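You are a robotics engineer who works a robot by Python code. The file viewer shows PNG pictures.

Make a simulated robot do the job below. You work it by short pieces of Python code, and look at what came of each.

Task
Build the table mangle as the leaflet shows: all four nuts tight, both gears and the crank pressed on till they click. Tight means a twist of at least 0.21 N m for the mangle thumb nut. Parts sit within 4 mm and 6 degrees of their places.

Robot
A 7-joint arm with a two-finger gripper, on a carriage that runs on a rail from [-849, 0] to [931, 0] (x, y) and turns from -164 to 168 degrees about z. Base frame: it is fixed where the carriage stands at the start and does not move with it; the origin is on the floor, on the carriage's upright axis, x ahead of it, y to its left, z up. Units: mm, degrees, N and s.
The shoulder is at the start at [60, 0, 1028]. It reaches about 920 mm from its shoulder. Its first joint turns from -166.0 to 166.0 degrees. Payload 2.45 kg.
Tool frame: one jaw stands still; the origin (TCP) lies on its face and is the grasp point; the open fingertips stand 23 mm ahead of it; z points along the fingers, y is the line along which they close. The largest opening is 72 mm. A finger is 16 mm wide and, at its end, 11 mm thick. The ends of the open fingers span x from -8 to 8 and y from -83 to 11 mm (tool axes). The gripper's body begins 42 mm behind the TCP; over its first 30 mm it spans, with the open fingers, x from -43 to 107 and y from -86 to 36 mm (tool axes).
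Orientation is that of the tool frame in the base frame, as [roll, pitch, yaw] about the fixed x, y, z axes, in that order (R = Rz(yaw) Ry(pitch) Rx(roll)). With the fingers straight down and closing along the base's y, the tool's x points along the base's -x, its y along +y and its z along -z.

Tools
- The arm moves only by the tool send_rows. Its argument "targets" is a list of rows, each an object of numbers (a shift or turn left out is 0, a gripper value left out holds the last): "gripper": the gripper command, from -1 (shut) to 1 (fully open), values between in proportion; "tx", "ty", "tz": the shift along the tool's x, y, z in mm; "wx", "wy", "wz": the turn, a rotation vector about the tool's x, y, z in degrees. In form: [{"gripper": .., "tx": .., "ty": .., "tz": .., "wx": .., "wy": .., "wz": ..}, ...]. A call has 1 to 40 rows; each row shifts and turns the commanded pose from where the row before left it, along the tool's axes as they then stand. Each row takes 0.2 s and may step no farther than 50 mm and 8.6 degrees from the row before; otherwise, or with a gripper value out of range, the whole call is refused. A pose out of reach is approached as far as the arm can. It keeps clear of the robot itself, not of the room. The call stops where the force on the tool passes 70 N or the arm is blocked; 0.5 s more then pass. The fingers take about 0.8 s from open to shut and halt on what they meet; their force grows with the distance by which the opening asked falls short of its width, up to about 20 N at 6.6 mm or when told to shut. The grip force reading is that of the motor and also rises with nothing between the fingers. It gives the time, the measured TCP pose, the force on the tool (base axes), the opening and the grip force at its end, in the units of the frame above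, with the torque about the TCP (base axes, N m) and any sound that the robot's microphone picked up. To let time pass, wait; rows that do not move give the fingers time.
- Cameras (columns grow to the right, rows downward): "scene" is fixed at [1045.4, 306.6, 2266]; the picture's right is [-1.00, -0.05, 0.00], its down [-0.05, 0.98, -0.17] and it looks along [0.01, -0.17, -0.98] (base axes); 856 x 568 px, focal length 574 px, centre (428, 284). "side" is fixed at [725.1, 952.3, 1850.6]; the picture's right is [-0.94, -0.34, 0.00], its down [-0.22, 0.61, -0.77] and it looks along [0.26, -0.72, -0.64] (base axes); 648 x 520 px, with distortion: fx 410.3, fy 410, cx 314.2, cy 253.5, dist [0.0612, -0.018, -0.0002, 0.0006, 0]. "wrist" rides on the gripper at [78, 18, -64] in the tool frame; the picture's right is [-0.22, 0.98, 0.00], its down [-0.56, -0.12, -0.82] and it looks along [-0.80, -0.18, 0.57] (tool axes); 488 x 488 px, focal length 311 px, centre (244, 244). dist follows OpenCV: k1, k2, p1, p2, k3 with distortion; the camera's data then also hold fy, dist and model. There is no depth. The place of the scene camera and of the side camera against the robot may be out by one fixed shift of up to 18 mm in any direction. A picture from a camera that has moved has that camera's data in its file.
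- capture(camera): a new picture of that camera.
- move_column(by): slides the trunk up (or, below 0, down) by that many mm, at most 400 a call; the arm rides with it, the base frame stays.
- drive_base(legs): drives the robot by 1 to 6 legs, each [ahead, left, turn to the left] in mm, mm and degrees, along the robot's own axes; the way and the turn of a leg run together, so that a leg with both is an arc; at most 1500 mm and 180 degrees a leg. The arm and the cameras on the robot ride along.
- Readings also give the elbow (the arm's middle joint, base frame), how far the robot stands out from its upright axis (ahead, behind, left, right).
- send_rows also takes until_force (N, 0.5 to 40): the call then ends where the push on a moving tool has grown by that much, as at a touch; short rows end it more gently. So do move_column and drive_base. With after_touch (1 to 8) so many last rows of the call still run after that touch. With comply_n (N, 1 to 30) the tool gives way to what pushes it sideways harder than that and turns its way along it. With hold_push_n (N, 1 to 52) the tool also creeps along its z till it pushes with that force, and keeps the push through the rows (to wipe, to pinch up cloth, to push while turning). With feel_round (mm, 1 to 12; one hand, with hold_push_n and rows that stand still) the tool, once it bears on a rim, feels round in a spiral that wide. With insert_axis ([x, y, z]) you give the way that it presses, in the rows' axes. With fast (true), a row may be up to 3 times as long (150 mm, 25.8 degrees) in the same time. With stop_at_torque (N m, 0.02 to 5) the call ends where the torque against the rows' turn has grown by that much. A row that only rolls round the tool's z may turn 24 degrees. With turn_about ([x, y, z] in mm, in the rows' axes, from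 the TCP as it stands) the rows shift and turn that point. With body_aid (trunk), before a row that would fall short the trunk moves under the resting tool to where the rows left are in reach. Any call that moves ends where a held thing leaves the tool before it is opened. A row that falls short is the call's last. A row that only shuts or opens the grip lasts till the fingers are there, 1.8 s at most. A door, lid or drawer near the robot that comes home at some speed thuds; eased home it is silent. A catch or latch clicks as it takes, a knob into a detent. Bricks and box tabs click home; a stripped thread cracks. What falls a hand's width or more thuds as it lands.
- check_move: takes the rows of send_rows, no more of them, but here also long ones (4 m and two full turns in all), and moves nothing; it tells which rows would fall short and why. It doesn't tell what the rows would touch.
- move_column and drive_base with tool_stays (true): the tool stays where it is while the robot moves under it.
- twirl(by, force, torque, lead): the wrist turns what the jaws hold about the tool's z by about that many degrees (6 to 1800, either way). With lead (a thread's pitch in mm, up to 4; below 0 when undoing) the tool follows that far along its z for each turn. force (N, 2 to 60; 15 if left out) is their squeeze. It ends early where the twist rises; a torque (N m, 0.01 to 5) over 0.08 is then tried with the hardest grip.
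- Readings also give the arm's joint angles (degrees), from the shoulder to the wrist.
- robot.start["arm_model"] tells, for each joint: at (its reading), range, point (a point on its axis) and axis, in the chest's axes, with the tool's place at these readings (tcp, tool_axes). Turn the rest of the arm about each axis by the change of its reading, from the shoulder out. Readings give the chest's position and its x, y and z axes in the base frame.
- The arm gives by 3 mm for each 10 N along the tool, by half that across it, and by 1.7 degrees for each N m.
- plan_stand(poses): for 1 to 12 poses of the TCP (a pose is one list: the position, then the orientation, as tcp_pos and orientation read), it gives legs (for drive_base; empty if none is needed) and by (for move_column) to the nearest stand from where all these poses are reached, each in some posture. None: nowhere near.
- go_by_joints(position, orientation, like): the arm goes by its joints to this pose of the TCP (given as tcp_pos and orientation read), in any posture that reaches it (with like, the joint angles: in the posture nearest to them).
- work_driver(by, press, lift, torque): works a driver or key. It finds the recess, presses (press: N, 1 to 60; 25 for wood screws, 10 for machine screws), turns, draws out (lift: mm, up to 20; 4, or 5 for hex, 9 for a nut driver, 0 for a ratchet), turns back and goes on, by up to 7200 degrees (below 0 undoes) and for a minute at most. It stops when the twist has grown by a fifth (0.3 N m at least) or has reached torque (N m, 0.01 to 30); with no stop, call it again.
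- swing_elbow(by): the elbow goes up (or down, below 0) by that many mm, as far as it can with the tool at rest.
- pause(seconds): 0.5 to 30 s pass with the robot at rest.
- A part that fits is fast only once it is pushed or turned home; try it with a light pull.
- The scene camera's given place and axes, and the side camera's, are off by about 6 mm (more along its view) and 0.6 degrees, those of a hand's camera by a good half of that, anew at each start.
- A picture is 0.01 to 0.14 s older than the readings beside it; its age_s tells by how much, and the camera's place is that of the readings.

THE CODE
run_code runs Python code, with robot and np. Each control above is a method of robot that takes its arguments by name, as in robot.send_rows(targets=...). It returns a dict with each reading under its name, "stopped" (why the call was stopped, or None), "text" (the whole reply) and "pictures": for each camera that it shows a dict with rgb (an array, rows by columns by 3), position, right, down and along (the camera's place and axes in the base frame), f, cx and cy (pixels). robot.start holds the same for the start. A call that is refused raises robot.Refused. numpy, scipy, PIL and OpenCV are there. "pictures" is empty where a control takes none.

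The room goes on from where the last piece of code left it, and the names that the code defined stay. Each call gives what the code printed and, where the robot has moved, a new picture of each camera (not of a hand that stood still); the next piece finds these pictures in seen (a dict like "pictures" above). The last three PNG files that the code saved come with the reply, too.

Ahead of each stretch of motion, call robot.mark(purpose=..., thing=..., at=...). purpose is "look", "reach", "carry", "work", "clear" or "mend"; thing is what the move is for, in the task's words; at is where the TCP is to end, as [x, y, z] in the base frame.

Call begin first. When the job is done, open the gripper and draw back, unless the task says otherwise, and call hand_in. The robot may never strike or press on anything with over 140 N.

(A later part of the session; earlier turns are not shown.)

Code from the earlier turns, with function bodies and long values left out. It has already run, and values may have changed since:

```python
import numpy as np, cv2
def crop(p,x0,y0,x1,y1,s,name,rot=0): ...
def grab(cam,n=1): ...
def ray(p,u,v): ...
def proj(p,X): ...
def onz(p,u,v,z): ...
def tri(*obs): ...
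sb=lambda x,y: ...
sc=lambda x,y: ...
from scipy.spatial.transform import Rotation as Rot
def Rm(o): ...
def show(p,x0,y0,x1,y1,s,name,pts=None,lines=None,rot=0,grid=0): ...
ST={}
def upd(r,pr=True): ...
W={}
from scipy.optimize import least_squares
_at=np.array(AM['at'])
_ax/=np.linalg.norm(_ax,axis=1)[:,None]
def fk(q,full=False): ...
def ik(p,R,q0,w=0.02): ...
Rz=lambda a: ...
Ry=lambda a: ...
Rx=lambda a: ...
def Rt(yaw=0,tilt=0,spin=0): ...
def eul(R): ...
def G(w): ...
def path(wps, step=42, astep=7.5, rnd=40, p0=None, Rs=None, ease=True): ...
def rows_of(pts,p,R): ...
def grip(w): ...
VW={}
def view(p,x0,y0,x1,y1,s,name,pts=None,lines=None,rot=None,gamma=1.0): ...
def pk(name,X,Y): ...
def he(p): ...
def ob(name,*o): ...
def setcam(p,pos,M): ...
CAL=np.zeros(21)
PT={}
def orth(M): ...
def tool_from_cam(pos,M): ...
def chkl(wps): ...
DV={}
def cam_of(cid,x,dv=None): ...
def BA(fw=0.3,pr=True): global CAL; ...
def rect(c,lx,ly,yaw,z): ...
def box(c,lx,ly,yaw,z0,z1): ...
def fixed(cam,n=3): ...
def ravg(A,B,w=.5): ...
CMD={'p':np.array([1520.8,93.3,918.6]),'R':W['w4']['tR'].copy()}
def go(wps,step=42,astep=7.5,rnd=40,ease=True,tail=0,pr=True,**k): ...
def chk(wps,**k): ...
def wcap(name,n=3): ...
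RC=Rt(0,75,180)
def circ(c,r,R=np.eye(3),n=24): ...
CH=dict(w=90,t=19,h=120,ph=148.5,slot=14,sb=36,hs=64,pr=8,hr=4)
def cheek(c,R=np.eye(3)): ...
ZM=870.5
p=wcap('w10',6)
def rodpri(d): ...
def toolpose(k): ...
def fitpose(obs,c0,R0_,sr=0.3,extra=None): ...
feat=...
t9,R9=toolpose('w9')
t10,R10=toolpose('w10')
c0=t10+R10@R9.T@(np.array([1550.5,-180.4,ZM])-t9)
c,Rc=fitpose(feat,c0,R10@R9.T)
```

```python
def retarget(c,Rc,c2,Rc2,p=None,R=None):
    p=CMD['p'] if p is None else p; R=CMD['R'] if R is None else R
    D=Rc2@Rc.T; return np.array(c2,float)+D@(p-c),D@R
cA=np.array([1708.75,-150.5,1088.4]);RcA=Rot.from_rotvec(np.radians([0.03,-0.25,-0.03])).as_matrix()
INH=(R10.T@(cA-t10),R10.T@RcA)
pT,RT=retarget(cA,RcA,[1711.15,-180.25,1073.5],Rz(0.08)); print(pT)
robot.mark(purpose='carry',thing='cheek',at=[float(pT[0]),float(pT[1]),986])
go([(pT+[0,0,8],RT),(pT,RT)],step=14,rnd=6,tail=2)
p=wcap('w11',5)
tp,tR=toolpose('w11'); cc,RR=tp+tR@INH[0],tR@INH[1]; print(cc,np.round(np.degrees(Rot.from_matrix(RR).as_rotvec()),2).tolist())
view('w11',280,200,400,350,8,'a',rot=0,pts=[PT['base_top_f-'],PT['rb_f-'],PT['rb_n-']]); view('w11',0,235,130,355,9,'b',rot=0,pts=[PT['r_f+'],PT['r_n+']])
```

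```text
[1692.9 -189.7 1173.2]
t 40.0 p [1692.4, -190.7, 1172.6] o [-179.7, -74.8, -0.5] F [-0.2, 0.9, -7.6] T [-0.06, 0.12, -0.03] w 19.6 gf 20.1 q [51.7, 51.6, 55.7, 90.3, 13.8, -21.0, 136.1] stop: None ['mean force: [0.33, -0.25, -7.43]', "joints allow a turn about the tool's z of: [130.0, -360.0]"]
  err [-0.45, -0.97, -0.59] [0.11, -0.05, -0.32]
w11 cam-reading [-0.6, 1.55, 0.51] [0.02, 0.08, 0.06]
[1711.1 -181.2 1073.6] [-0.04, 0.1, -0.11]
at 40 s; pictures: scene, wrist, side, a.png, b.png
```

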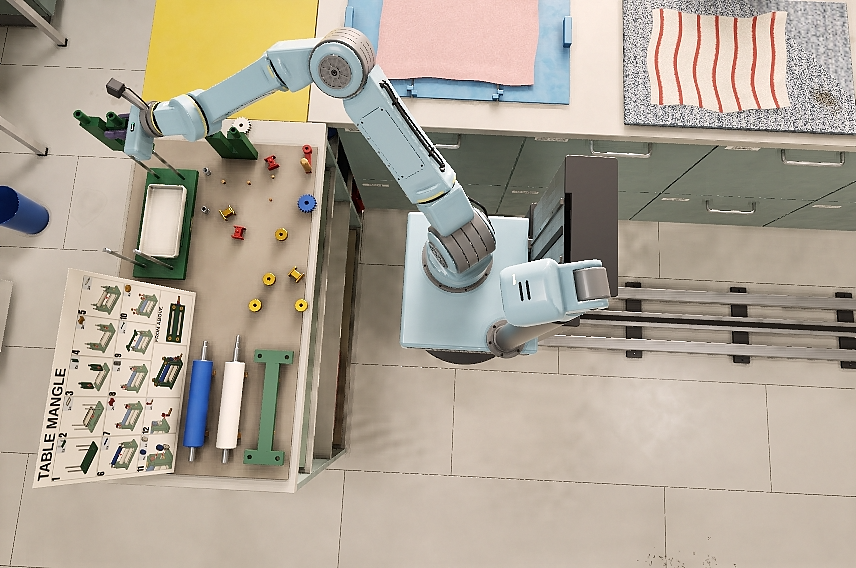

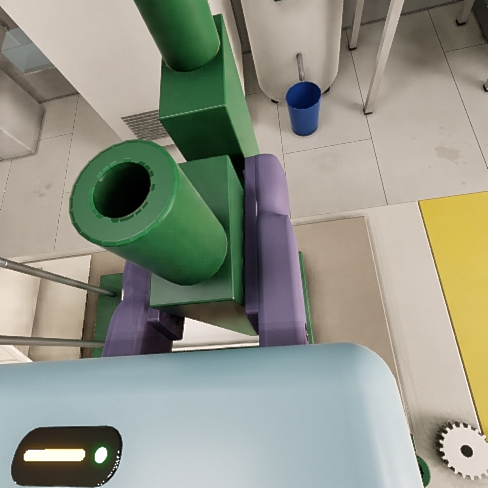

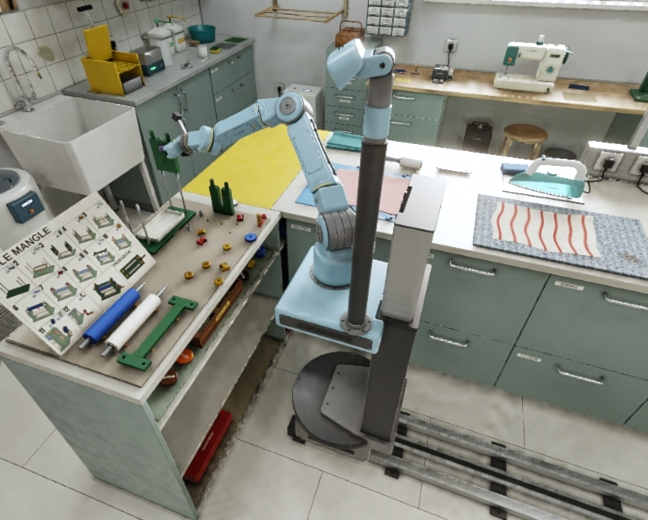

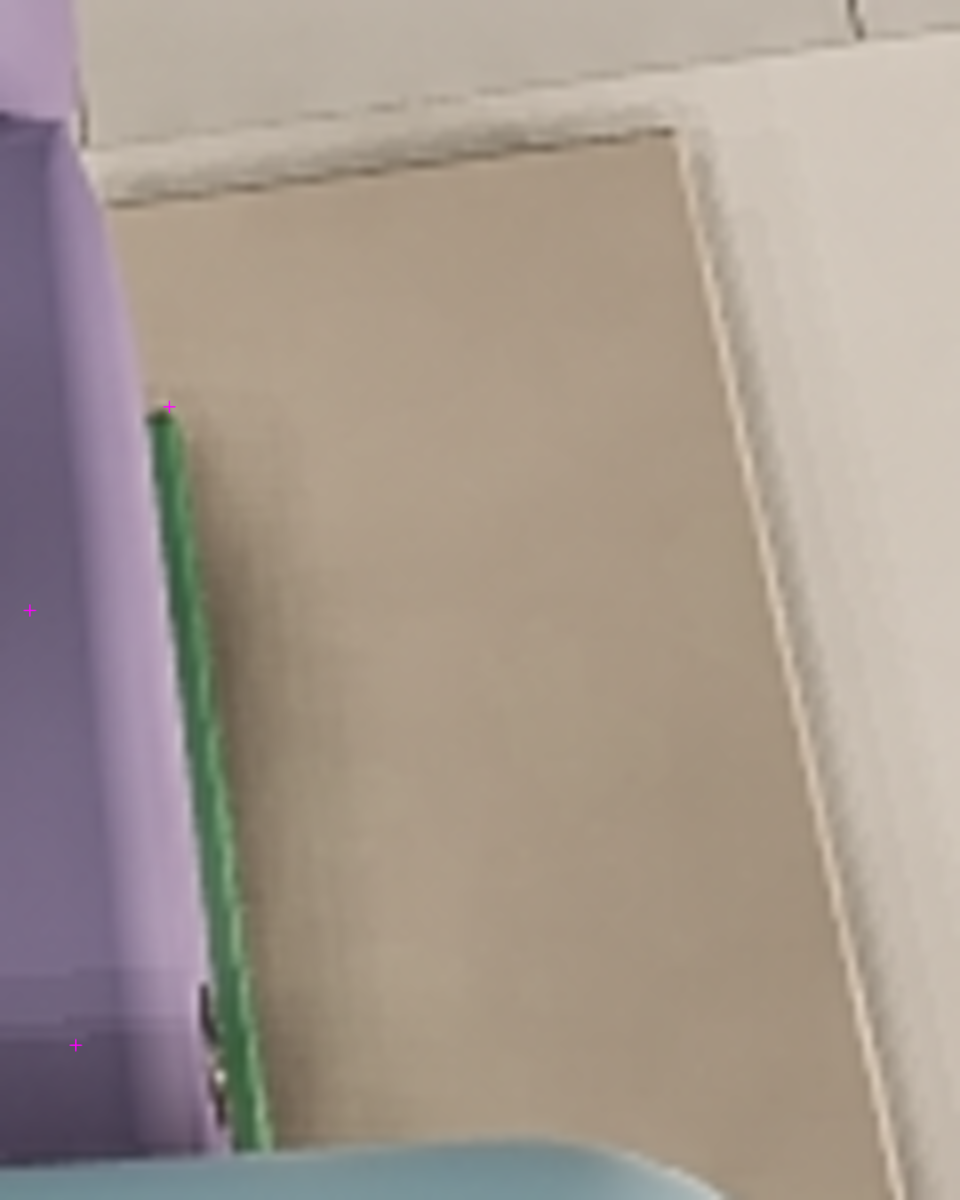

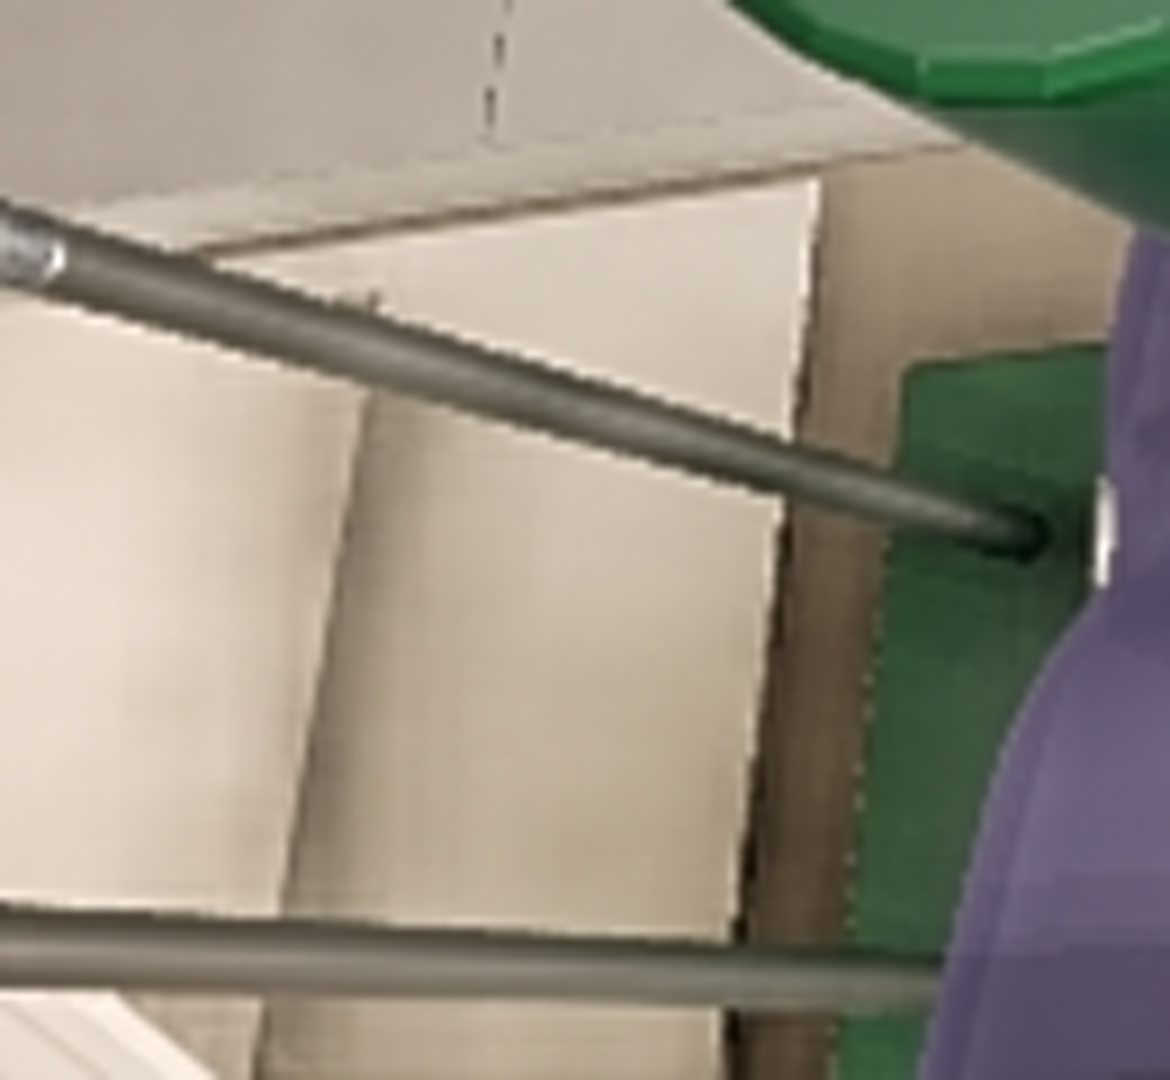

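```python
pT2=pT+[-0.1,0.3,0]
r=go([(pT2+[0,0,-22],RT)],step=3,until_force=4,ease=False)
```

```text
t 42.1 p [1691.4, -190.0, 1150.6] o [-179.7, -74.8, -0.5] F [0.1, -0.8, -7.8] T [-0.1, 0.11, -0.03] w 19.6 gf 19.9 q [52.1, 54.2, 56.4, 91.3, 12.8, -23.6, 136.1] stop: None ["joints allow a turn about the tool's z of: [130.0, -360.0]"]
  err [-1.35, -0.57, -0.59] [0.11, -0.05, -0.32]
at 42 s; pictures: scene, wrist, side
```

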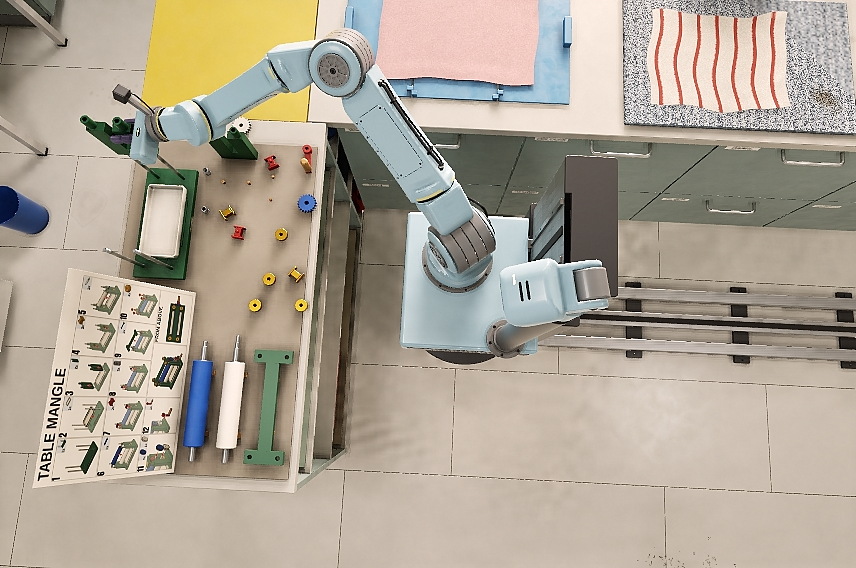

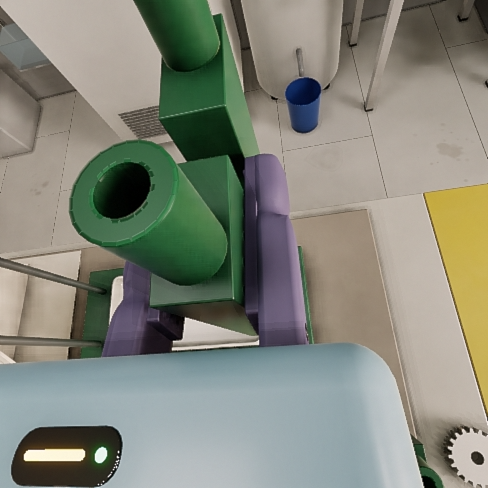

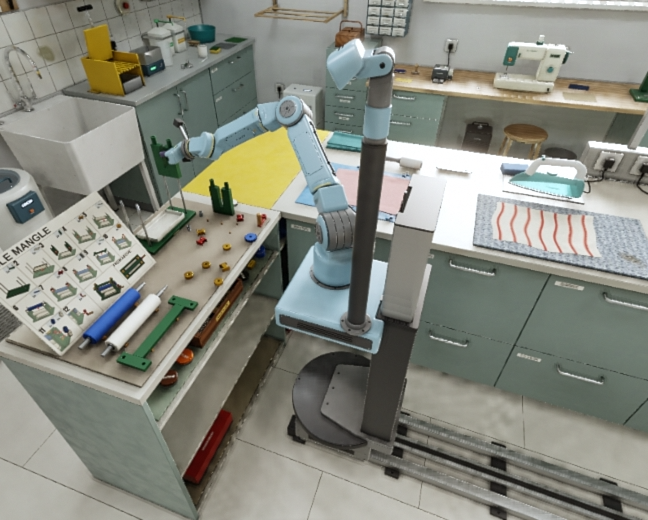

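```python
r=go([([pT2[0]+0.3,pT2[1],1032],RT)],step=14,tail=1)
Sx=fixed('scene');Dx=fixed('side')
_,_,J=fk(ST['r']['joint angles'],True); print(J[3],J[5])
view(Sx,110,90,280,200,7,'a',pts=[J[5],J[5]+[0,-50,0],J[5]+[0,-60,0],J[5]+[0,50,0]]); view(Dx,140,130,270,240,8,'b',pts=[J[5]])
```

```text
t 44.8 p [1690.0, -190.3, 1032.3] o [-179.8, -74.7, -0.4] F [0.3, 0.8, -7.9] T [-0.08, 0.14, 0.02] w 19.6 gf 20.5 q [52.6, 68.4, 57.3, 93.1, 5.1, -34.2, 136.9] stop: None ["joints allow a turn about the tool's z of: [130.0, -360.0]"]
  err [-3.05, -0.87, 0.3] [0.08, 0.05, -0.32]
[1246.8 -288.6 1235.7] [1516.1 -190.3 1079.5]
at 45 s; pictures: scene, wrist, side, a.png, b.png
```

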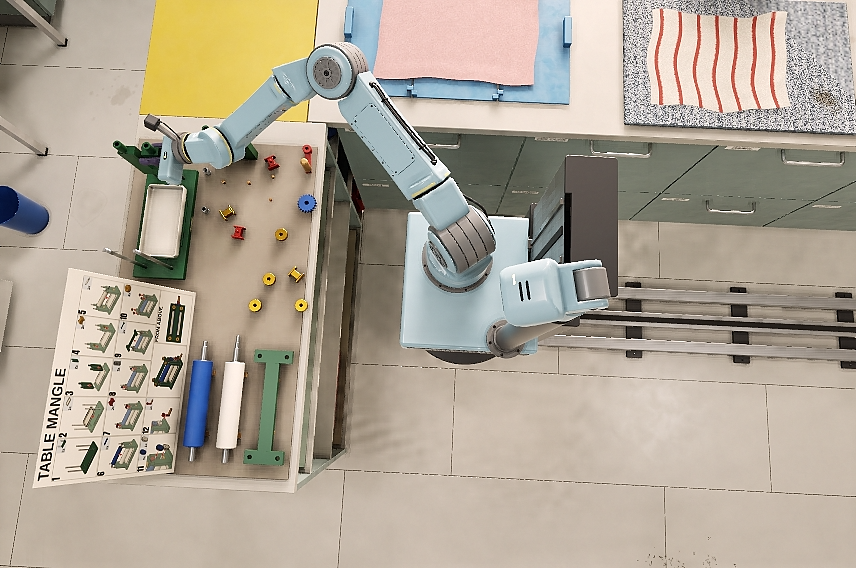

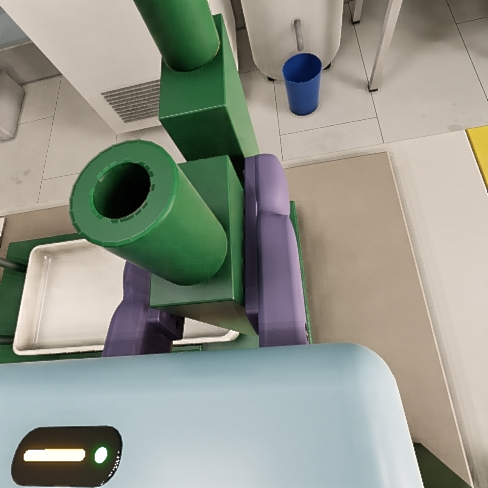

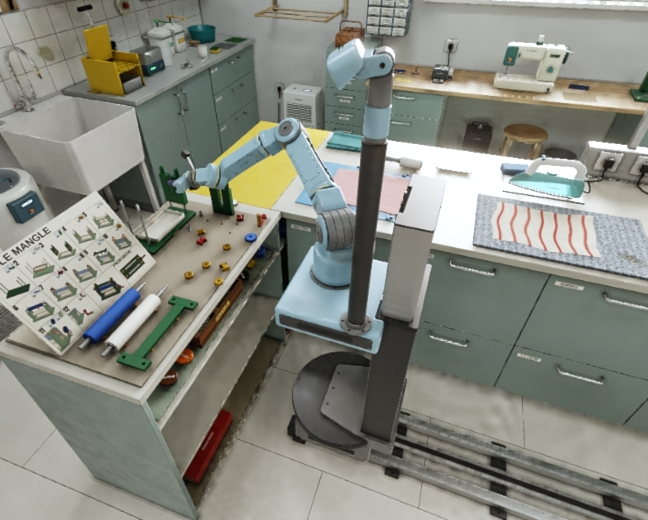

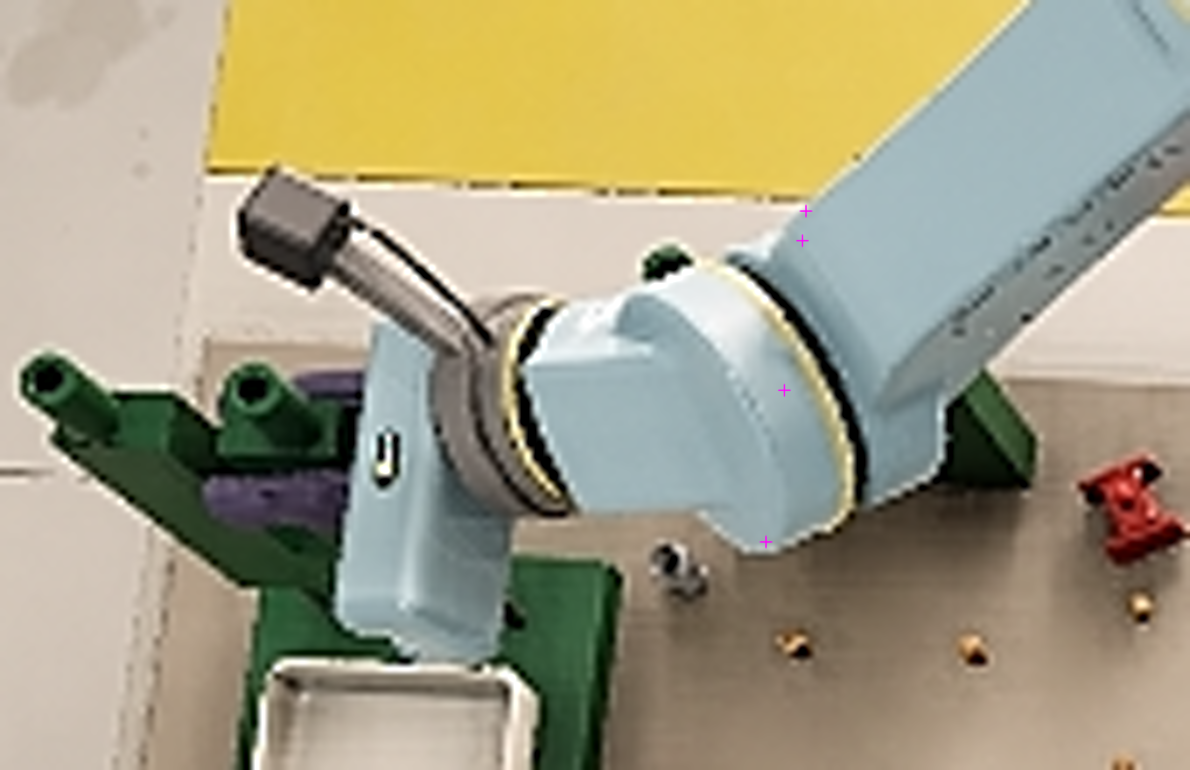

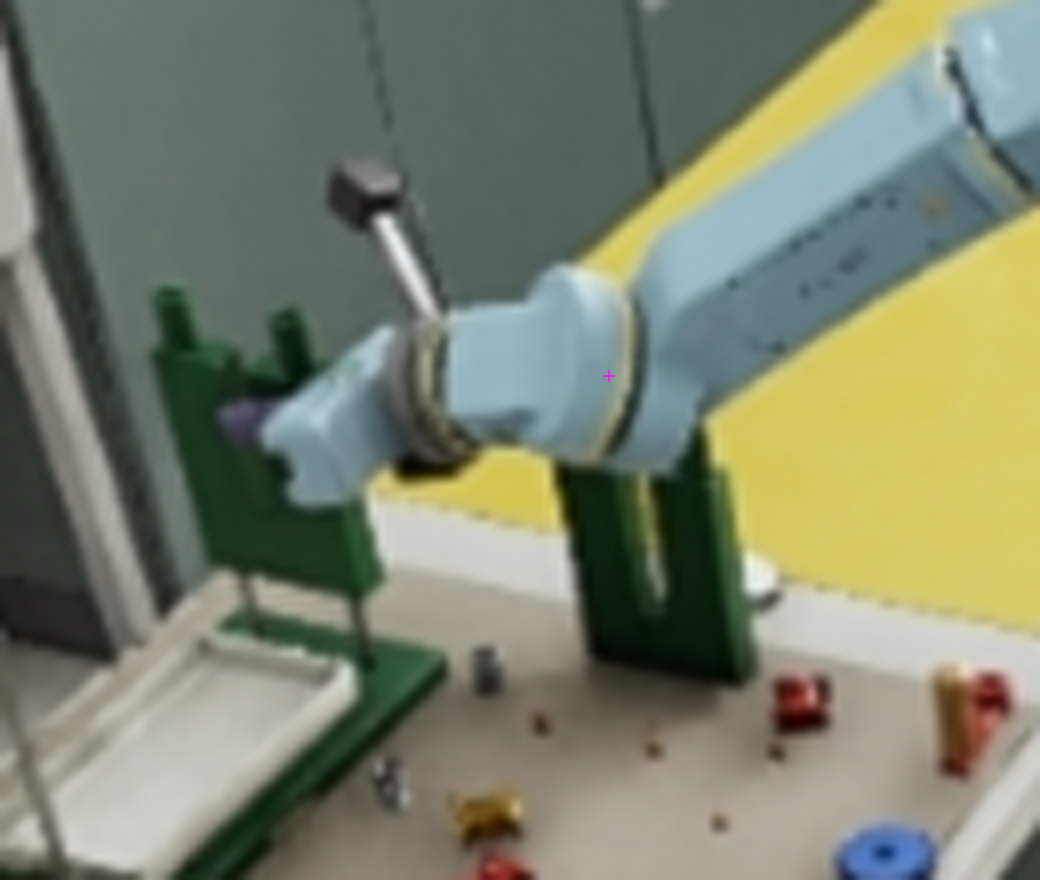

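```python
p=wcap('w12',4)
view('w12',280,130,420,350,5,'a',rot=0,pts=[PT['base_top_f-']]); view('w12',0,200,260,370,5,'b',rot=0,pts=[PT['rb_f+'],PT['rb_n+'],PT['ribF-']])
def axes_fk(q):
    Rr=np.eye(3);out=[]
    for i in range(7):
        out.append(np.array(ST['r']['chest axes']).T@Rr@_ax[i]); Rr=Rr@Rot.from_rotvec(_ax[i]*np.radians(q[i]-_at[i])).as_matrix()
    return out
q=ST['r']['joint angles']; print(fk(q)[0]); s,e=ik(np.array([1692,-190,986.]),RT,q); a6=axes_fk(s)[5]; wc=fk(s,True)[2][5]; print(s,wc,np.round(a6,2).tolist())
best=[]
for z in np.linspace(990,1020,7):
    for th in np.linspace(0,2*np.pi,24):
        X=np.array([1519+9*np.cos(th),-255.4+9*np.sin(th),z])-wc; h=X@a6; best.append((np.hypot(max(np.linalg.norm(X-h*a6)-48,0),max(abs(h)-30,0)),h,np.linalg.norm(X-h*a6)))
print(min(best))
print(ST['r']['chest position'],ST['r']['chest axes'])
```

```text
w12 cam-reading [0.9, 0.08, -0.23] [-0.0, 0.01, 0.21]
[1691.4 -190.2 1031.9]
[ 52.4  74.1  57.   92.    1.5 -36.6 137. ] [1516.8 -190.3 1033.7] [0.64, 0.64, 0.44]
(np.float64(7.8168534888793815), np.float64(-37.81685348887938), np.float64(47.450655020576896))
[929.0, -0.4, 1105.6] [[1.0, -0.006, -0.0005], [0.006, 1.0, 0.0001], [0.0005, -0.0001, 1.0]]
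at 45 s; pictures: a.png, b.png
```

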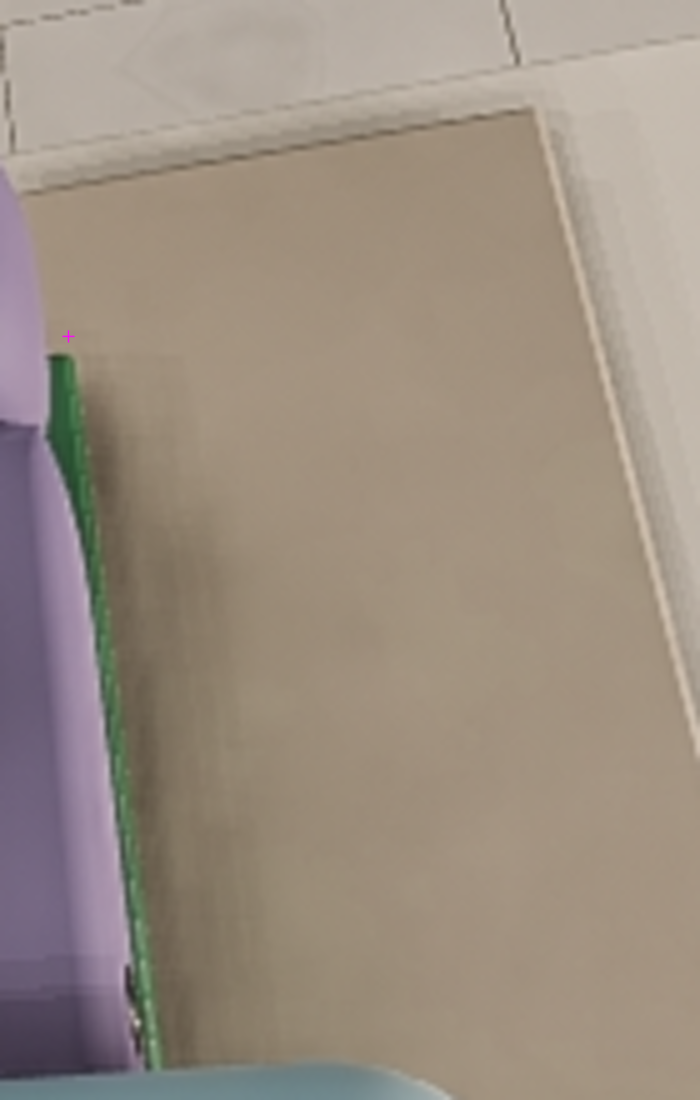

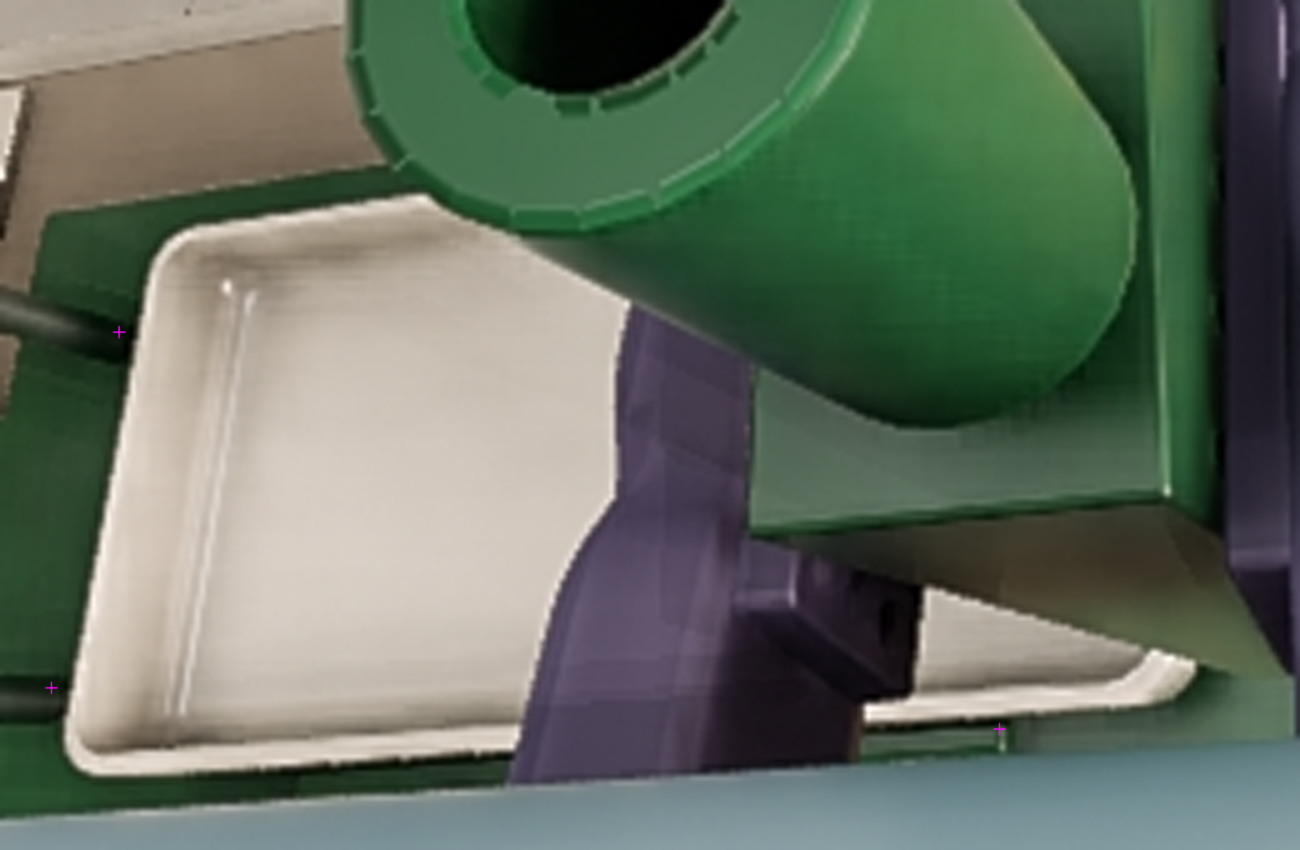

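```python
print('mat corner',onz(*pk('w10a',864,648),ZM),onz(*pk('a',536,108),ZM))
def go(wps,step=42,astep=7.5,rnd=40,ease=True,tail=0,pr=True,**k):
    pts,p,R=path(wps,step,astep,rnd,CMD['p'],CMD['R'],ease); rows=rows_of(pts,p,R)+[{'tx':0.0}]*tail
    for i in range(0,len(rows),40):
        r=robot.send_rows(targets=rows[i:i+40],**k); upd(r,pr)
        if r['stopped']: break
    if any(a in k for a in('hold_push_n','comply_n','feel_round')): CMD['p'],CMD['R']=ST['p'].copy(),ST['R'].copy()
    elif r['stopped']:
        PP=[(p,R)]+[(a,b) for a,b,_ in pts]; best=None
        for (a,Ra),(b,Rb) in zip(PP[:-1],PP[1:]):
            d=b-a; u=np.clip(np.dot(ST['p']-a,d)/max(d@d,1e-9),0,1); e=np.linalg.norm(a+u*d-ST['p'])
            if best is None or e<best[0]: best=(e,a+u*d,ravg(Ra,Rb,u))
        CMD['p'],CMD['R']=best[1],best[2]
    else: CMD['p'],CMD['R']=pts[-1][0].copy(),pts[-1][1].copy()
    if pr: print('  cmd',CMD['p'],'reading-cmd',np.round(ST['p']-CMD['p'],2).tolist(),np.round(np.degrees(Rot.from_matrix(ST['R']@CMD['R'].T).as_rotvec()),2).tolist())
    return r
def upd(r,pr=True):
    if 'tcp_pos' in r:
        ST['p']=np.array(r['tcp_pos'],float); ST['R']=Rm(r['orientation']); ST['r']=r
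        if pr: print('t',r['clock'],'p',r['tcp_pos'],'o',r['orientation'],'F',r['contact_force'],'T',r['ft_torque'],'w',r['width'],'gf',r['gripper_force'],'q',r['joint angles'],[l for l in r['text'].split('\n') if l.split(':')[0] not in ('clock','tcp_pos','orientation','contact_force','ft_torque','width','gripper_force','joint angles','elbow','trunk travel left (down, up)','robot x, y, heading','stands out','chest position','chest axes',"joints allow a turn about the tool's z of")])
    return r
go([([pT2[0]+0.3,pT2[1],992],RT)],step=14)
r=go([([pT2[0]+0.3,pT2[1],982],RT)],step=2.5,until_force=6,ease=False)
```

```text
mat corner [1815.1 -289.9  870.5] [1811.6 -288.6  870.5]
t 46.2 p [1692.1, -191.6, 991.3] o [-179.8, -74.7, -0.4] F [-1.0, -1.1, -7.5] T [-0.06, 0.12, -0.03] w 19.6 gf 19.8 q [52.2, 73.0, 56.4, 92.4, 1.8, -36.8, 138.2] []
  cmd [1693.1 -189.4  992. ] reading-cmd [-0.95, -2.17, -0.7] [0.08, 0.05, -0.32]
t 47.2 p [1690.8, -190.5, 984.3] o [-179.5, -74.9, -0.6] F [0.0, -0.4, -4.3] T [-0.05, 0.17, -0.01] w 19.6 gf 19.9 q [52.2, 74.3, 56.6, 91.9, 0.9, -37.1, 138.1] []
  cmd [1693.1 -189.4  982. ] reading-cmd [-2.25, -1.07, 2.3] [0.16, -0.15, -0.23]
at 47 s; pictures: scene, wrist, side
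```

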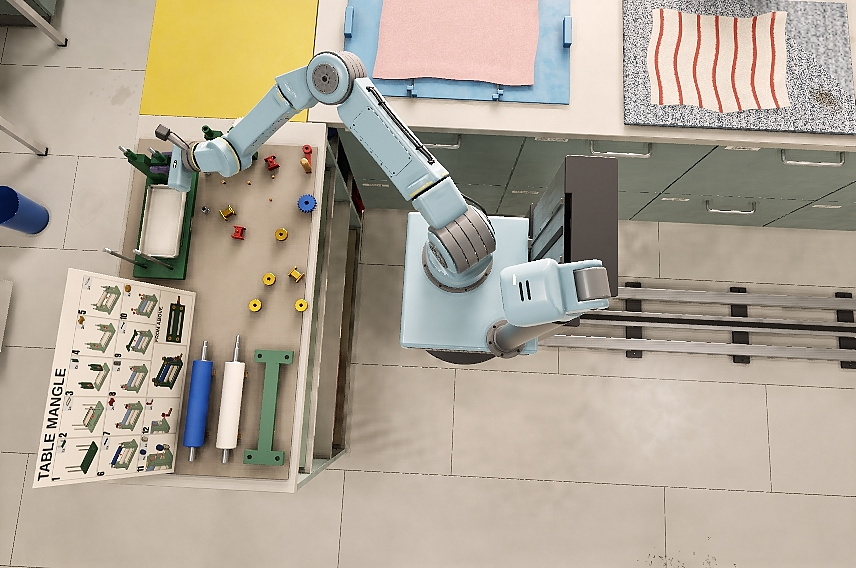

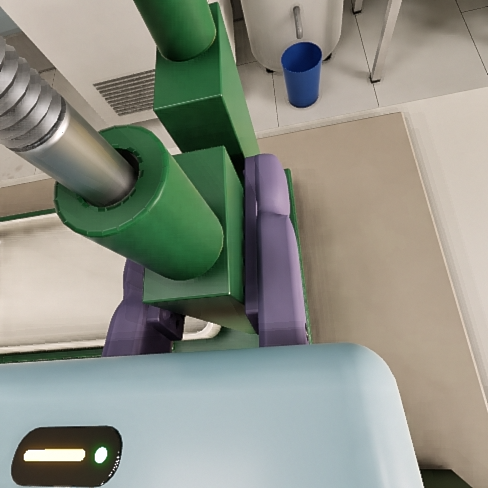

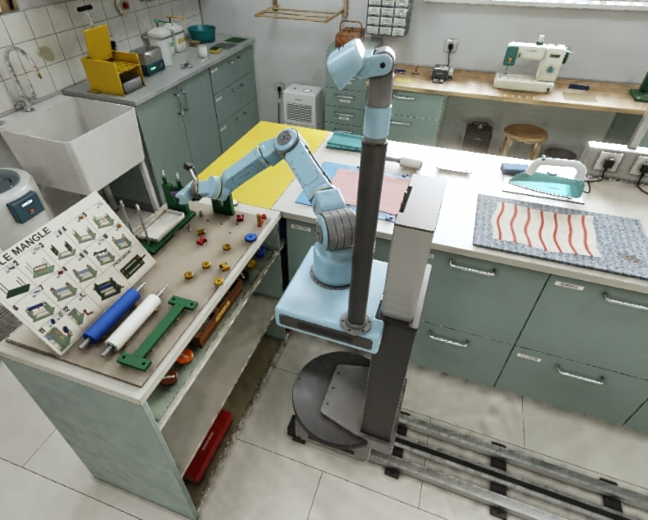

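```python
p=wcap('w13',2)
robot.mark(purpose='clear',thing='cheek',at=[1693,-192,984])
go([([1693.1,-192.5,984],RT,36)],tail=2)
p=wcap('w14',3)
L=cheek([1711.15,-180.25,886.5])
view('w13',30,0,330,360,3,'a',rot=0,gamma=.8,lines=L);view('w14',30,0,330,360,3,'b',rot=0,gamma=.8,lines=L)
Dx=fixed('side'); view(Dx,140,150,230,240,10,'c',lines=L)
```

```text
w13 cam-reading [1.59, 1.2, -0.4] [0.01, 0.07, -0.05]
t 48.7 p [1691.9, -193.7, 982.4] o [-179.5, -74.8, -0.7] F [0.2, -0.8, -0.3] T [0.01, -0.01, 0.0] w 35.3 gf 0.1 q [52.4, 74.4, 56.6, 91.5, 0.5, -36.5, 138.0] ['mean force: [0.16, -0.03, -0.12]']
  cmd [1693.1 -192.5  984. ] reading-cmd [-1.2, -1.2, -1.6] [0.16, -0.05, -0.33]
w14 cam-reading [-0.6, 0.43, 1.33] [-0.11, 0.01, 0.08]
at 49 s; pictures: scene, wrist, side, a.png, b.png, c.png
```

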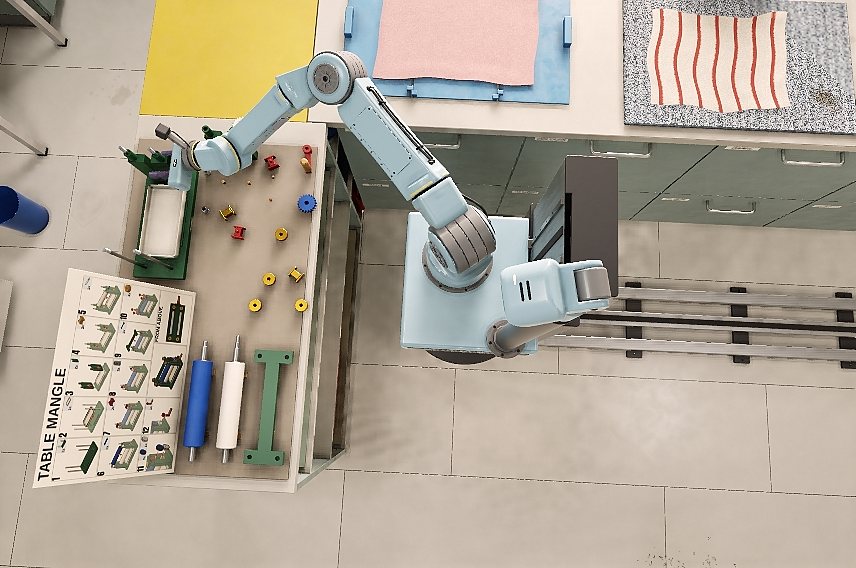

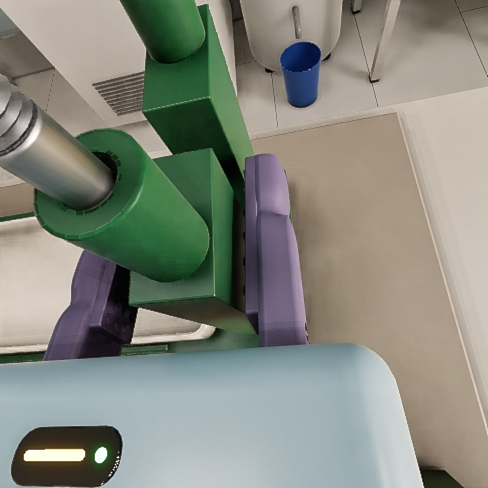

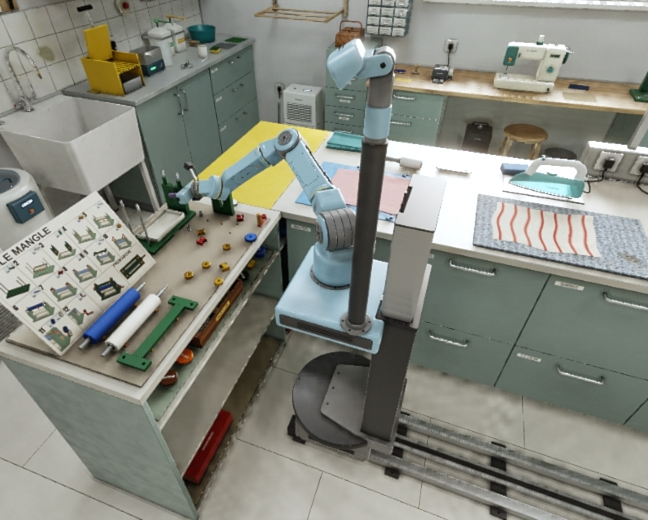

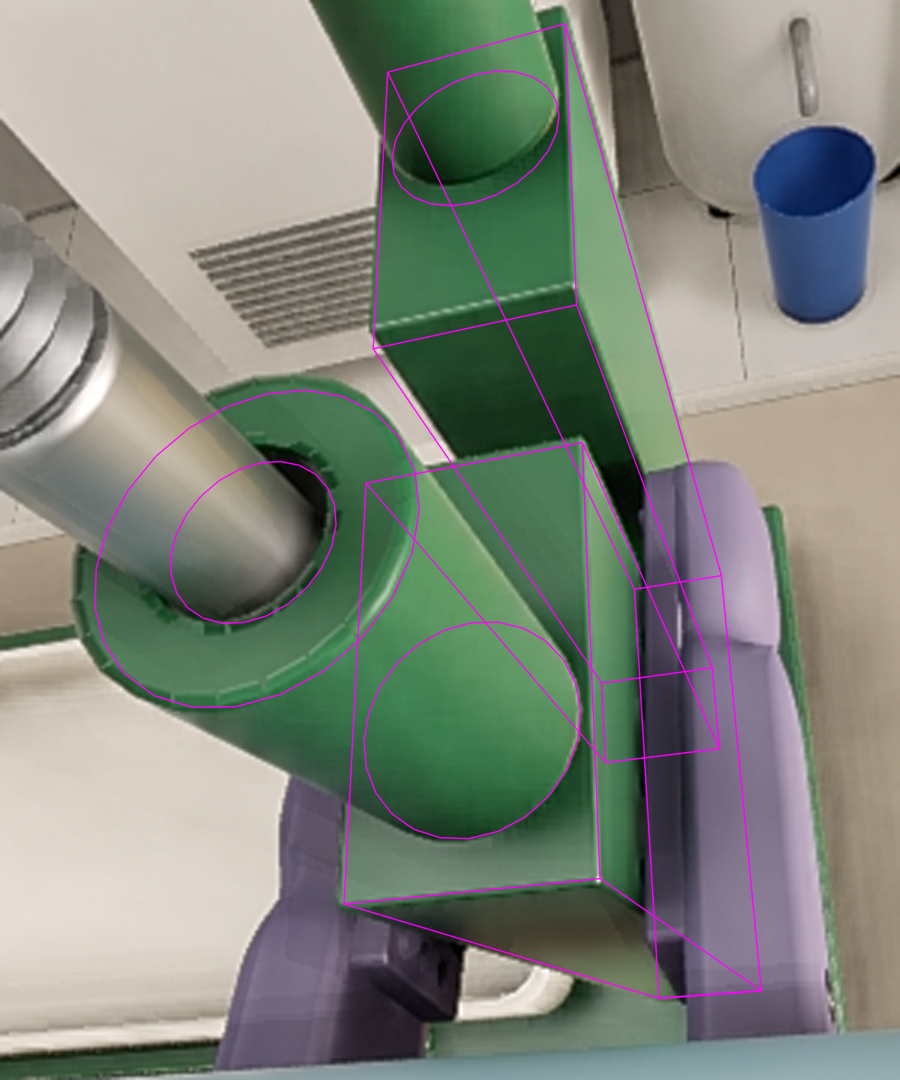

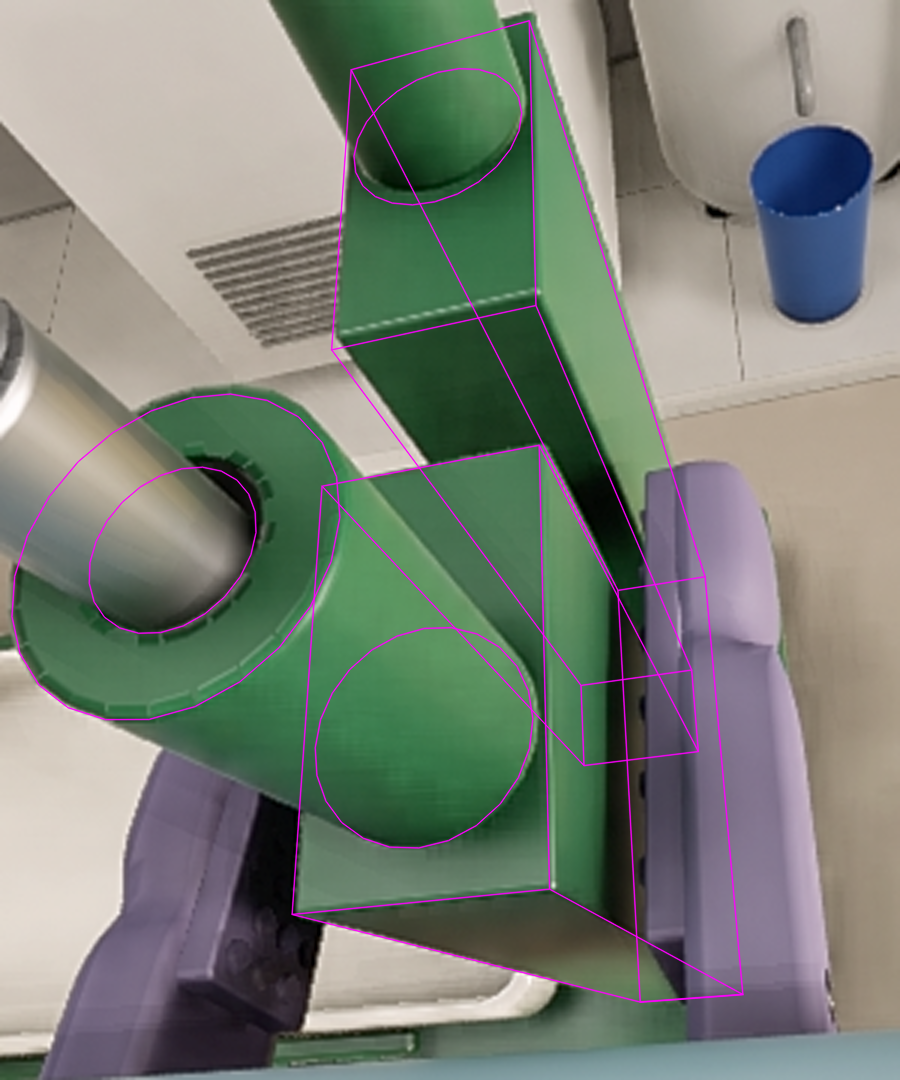

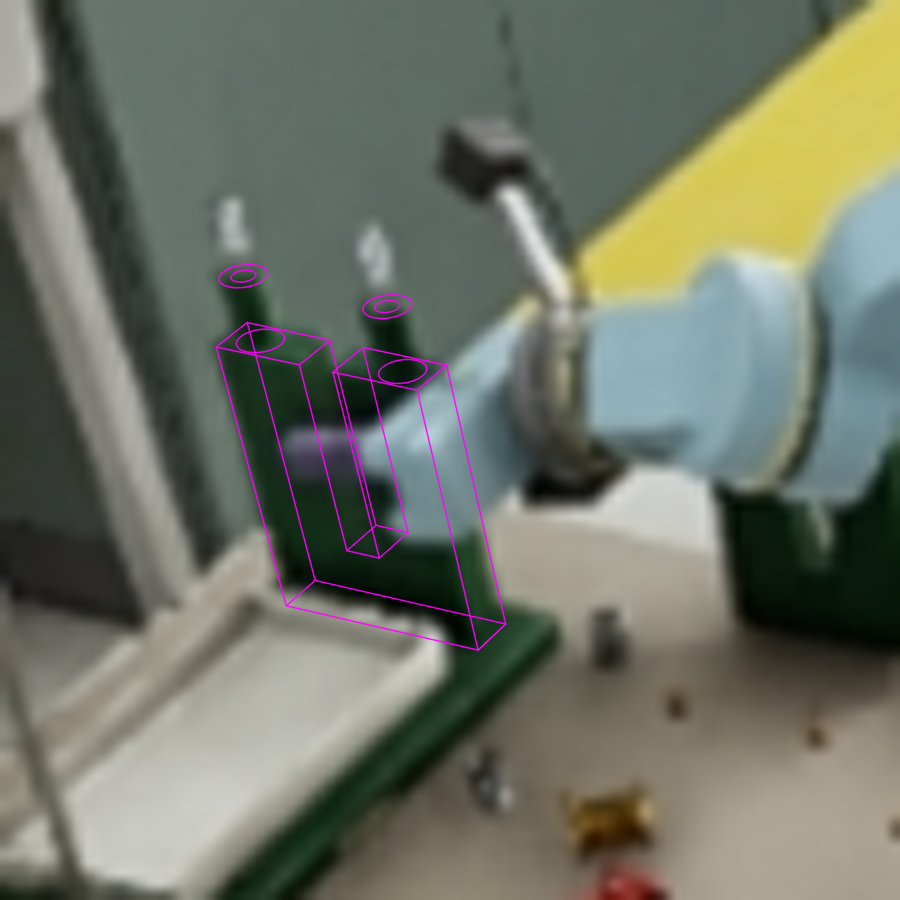

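```python
def wcap(name,n=3,wc=0.55):
    p=grab('wrist',n); M=np.stack([p['right'],p['down'],p['along']],1)
    tp,tR=tool_from_cam(p['position'],M); p['cp'],p['cR'],p['rp'],p['rR']=tp,tR,ST['p'].copy(),ST['R'].copy()
    p['cmd']=(CMD['p'].copy(),CMD['R'].copy())
    p['tp'],p['tR']=wc*CMD['p']+(1-wc)*(0.45*tp+0.55*ST['p']),ravg(tR,ST['R']); p['id']=name; p['w']=ST['r']['width']; W[name]=p
    p.update(cam_of(name,CAL)); print(name,'cam-cmd',np.round(tp-CMD['p'],2).tolist(),'read-cmd',np.round(ST['p']-CMD['p'],2).tolist())
    return p
robot.mark(purpose='reach',thing='second cheek',at=[1462,-269,978])
w=[([1600,-192,1012],RC),([1455,-192,1010],RC),([1440,-269,985],RC),([1466,-269,977],RC)]
go(w,step=38,rnd=25,tail=1)
p=wcap('w15'); view('w15',100,0,400,360,3,'a',rot=0,gamma=.8,lines=cheek([1550.8,-255.4,ZM]))
```

```text
t 51.4 p [1463.1, -268.9, 974.6] o [-179.4, -74.8, -0.7] F [-0.2, 0.4, 0.2] T [-0.03, -0.01, -0.04] w 35.3 gf 0.0 q [84.7, 71.5, 57.8, 125.0, -15.6, -44.1, 142.6] []
  cmd [1466. -269.  977.] reading-cmd [-2.9, 0.1, -2.4] [0.16, 0.2, -0.12]
w15 cam-cmd [-0.77, 1.38, -0.19] read-cmd [-2.9, 0.1, -2.4]
at 51 s; pictures: scene, wrist, side, a.png
```

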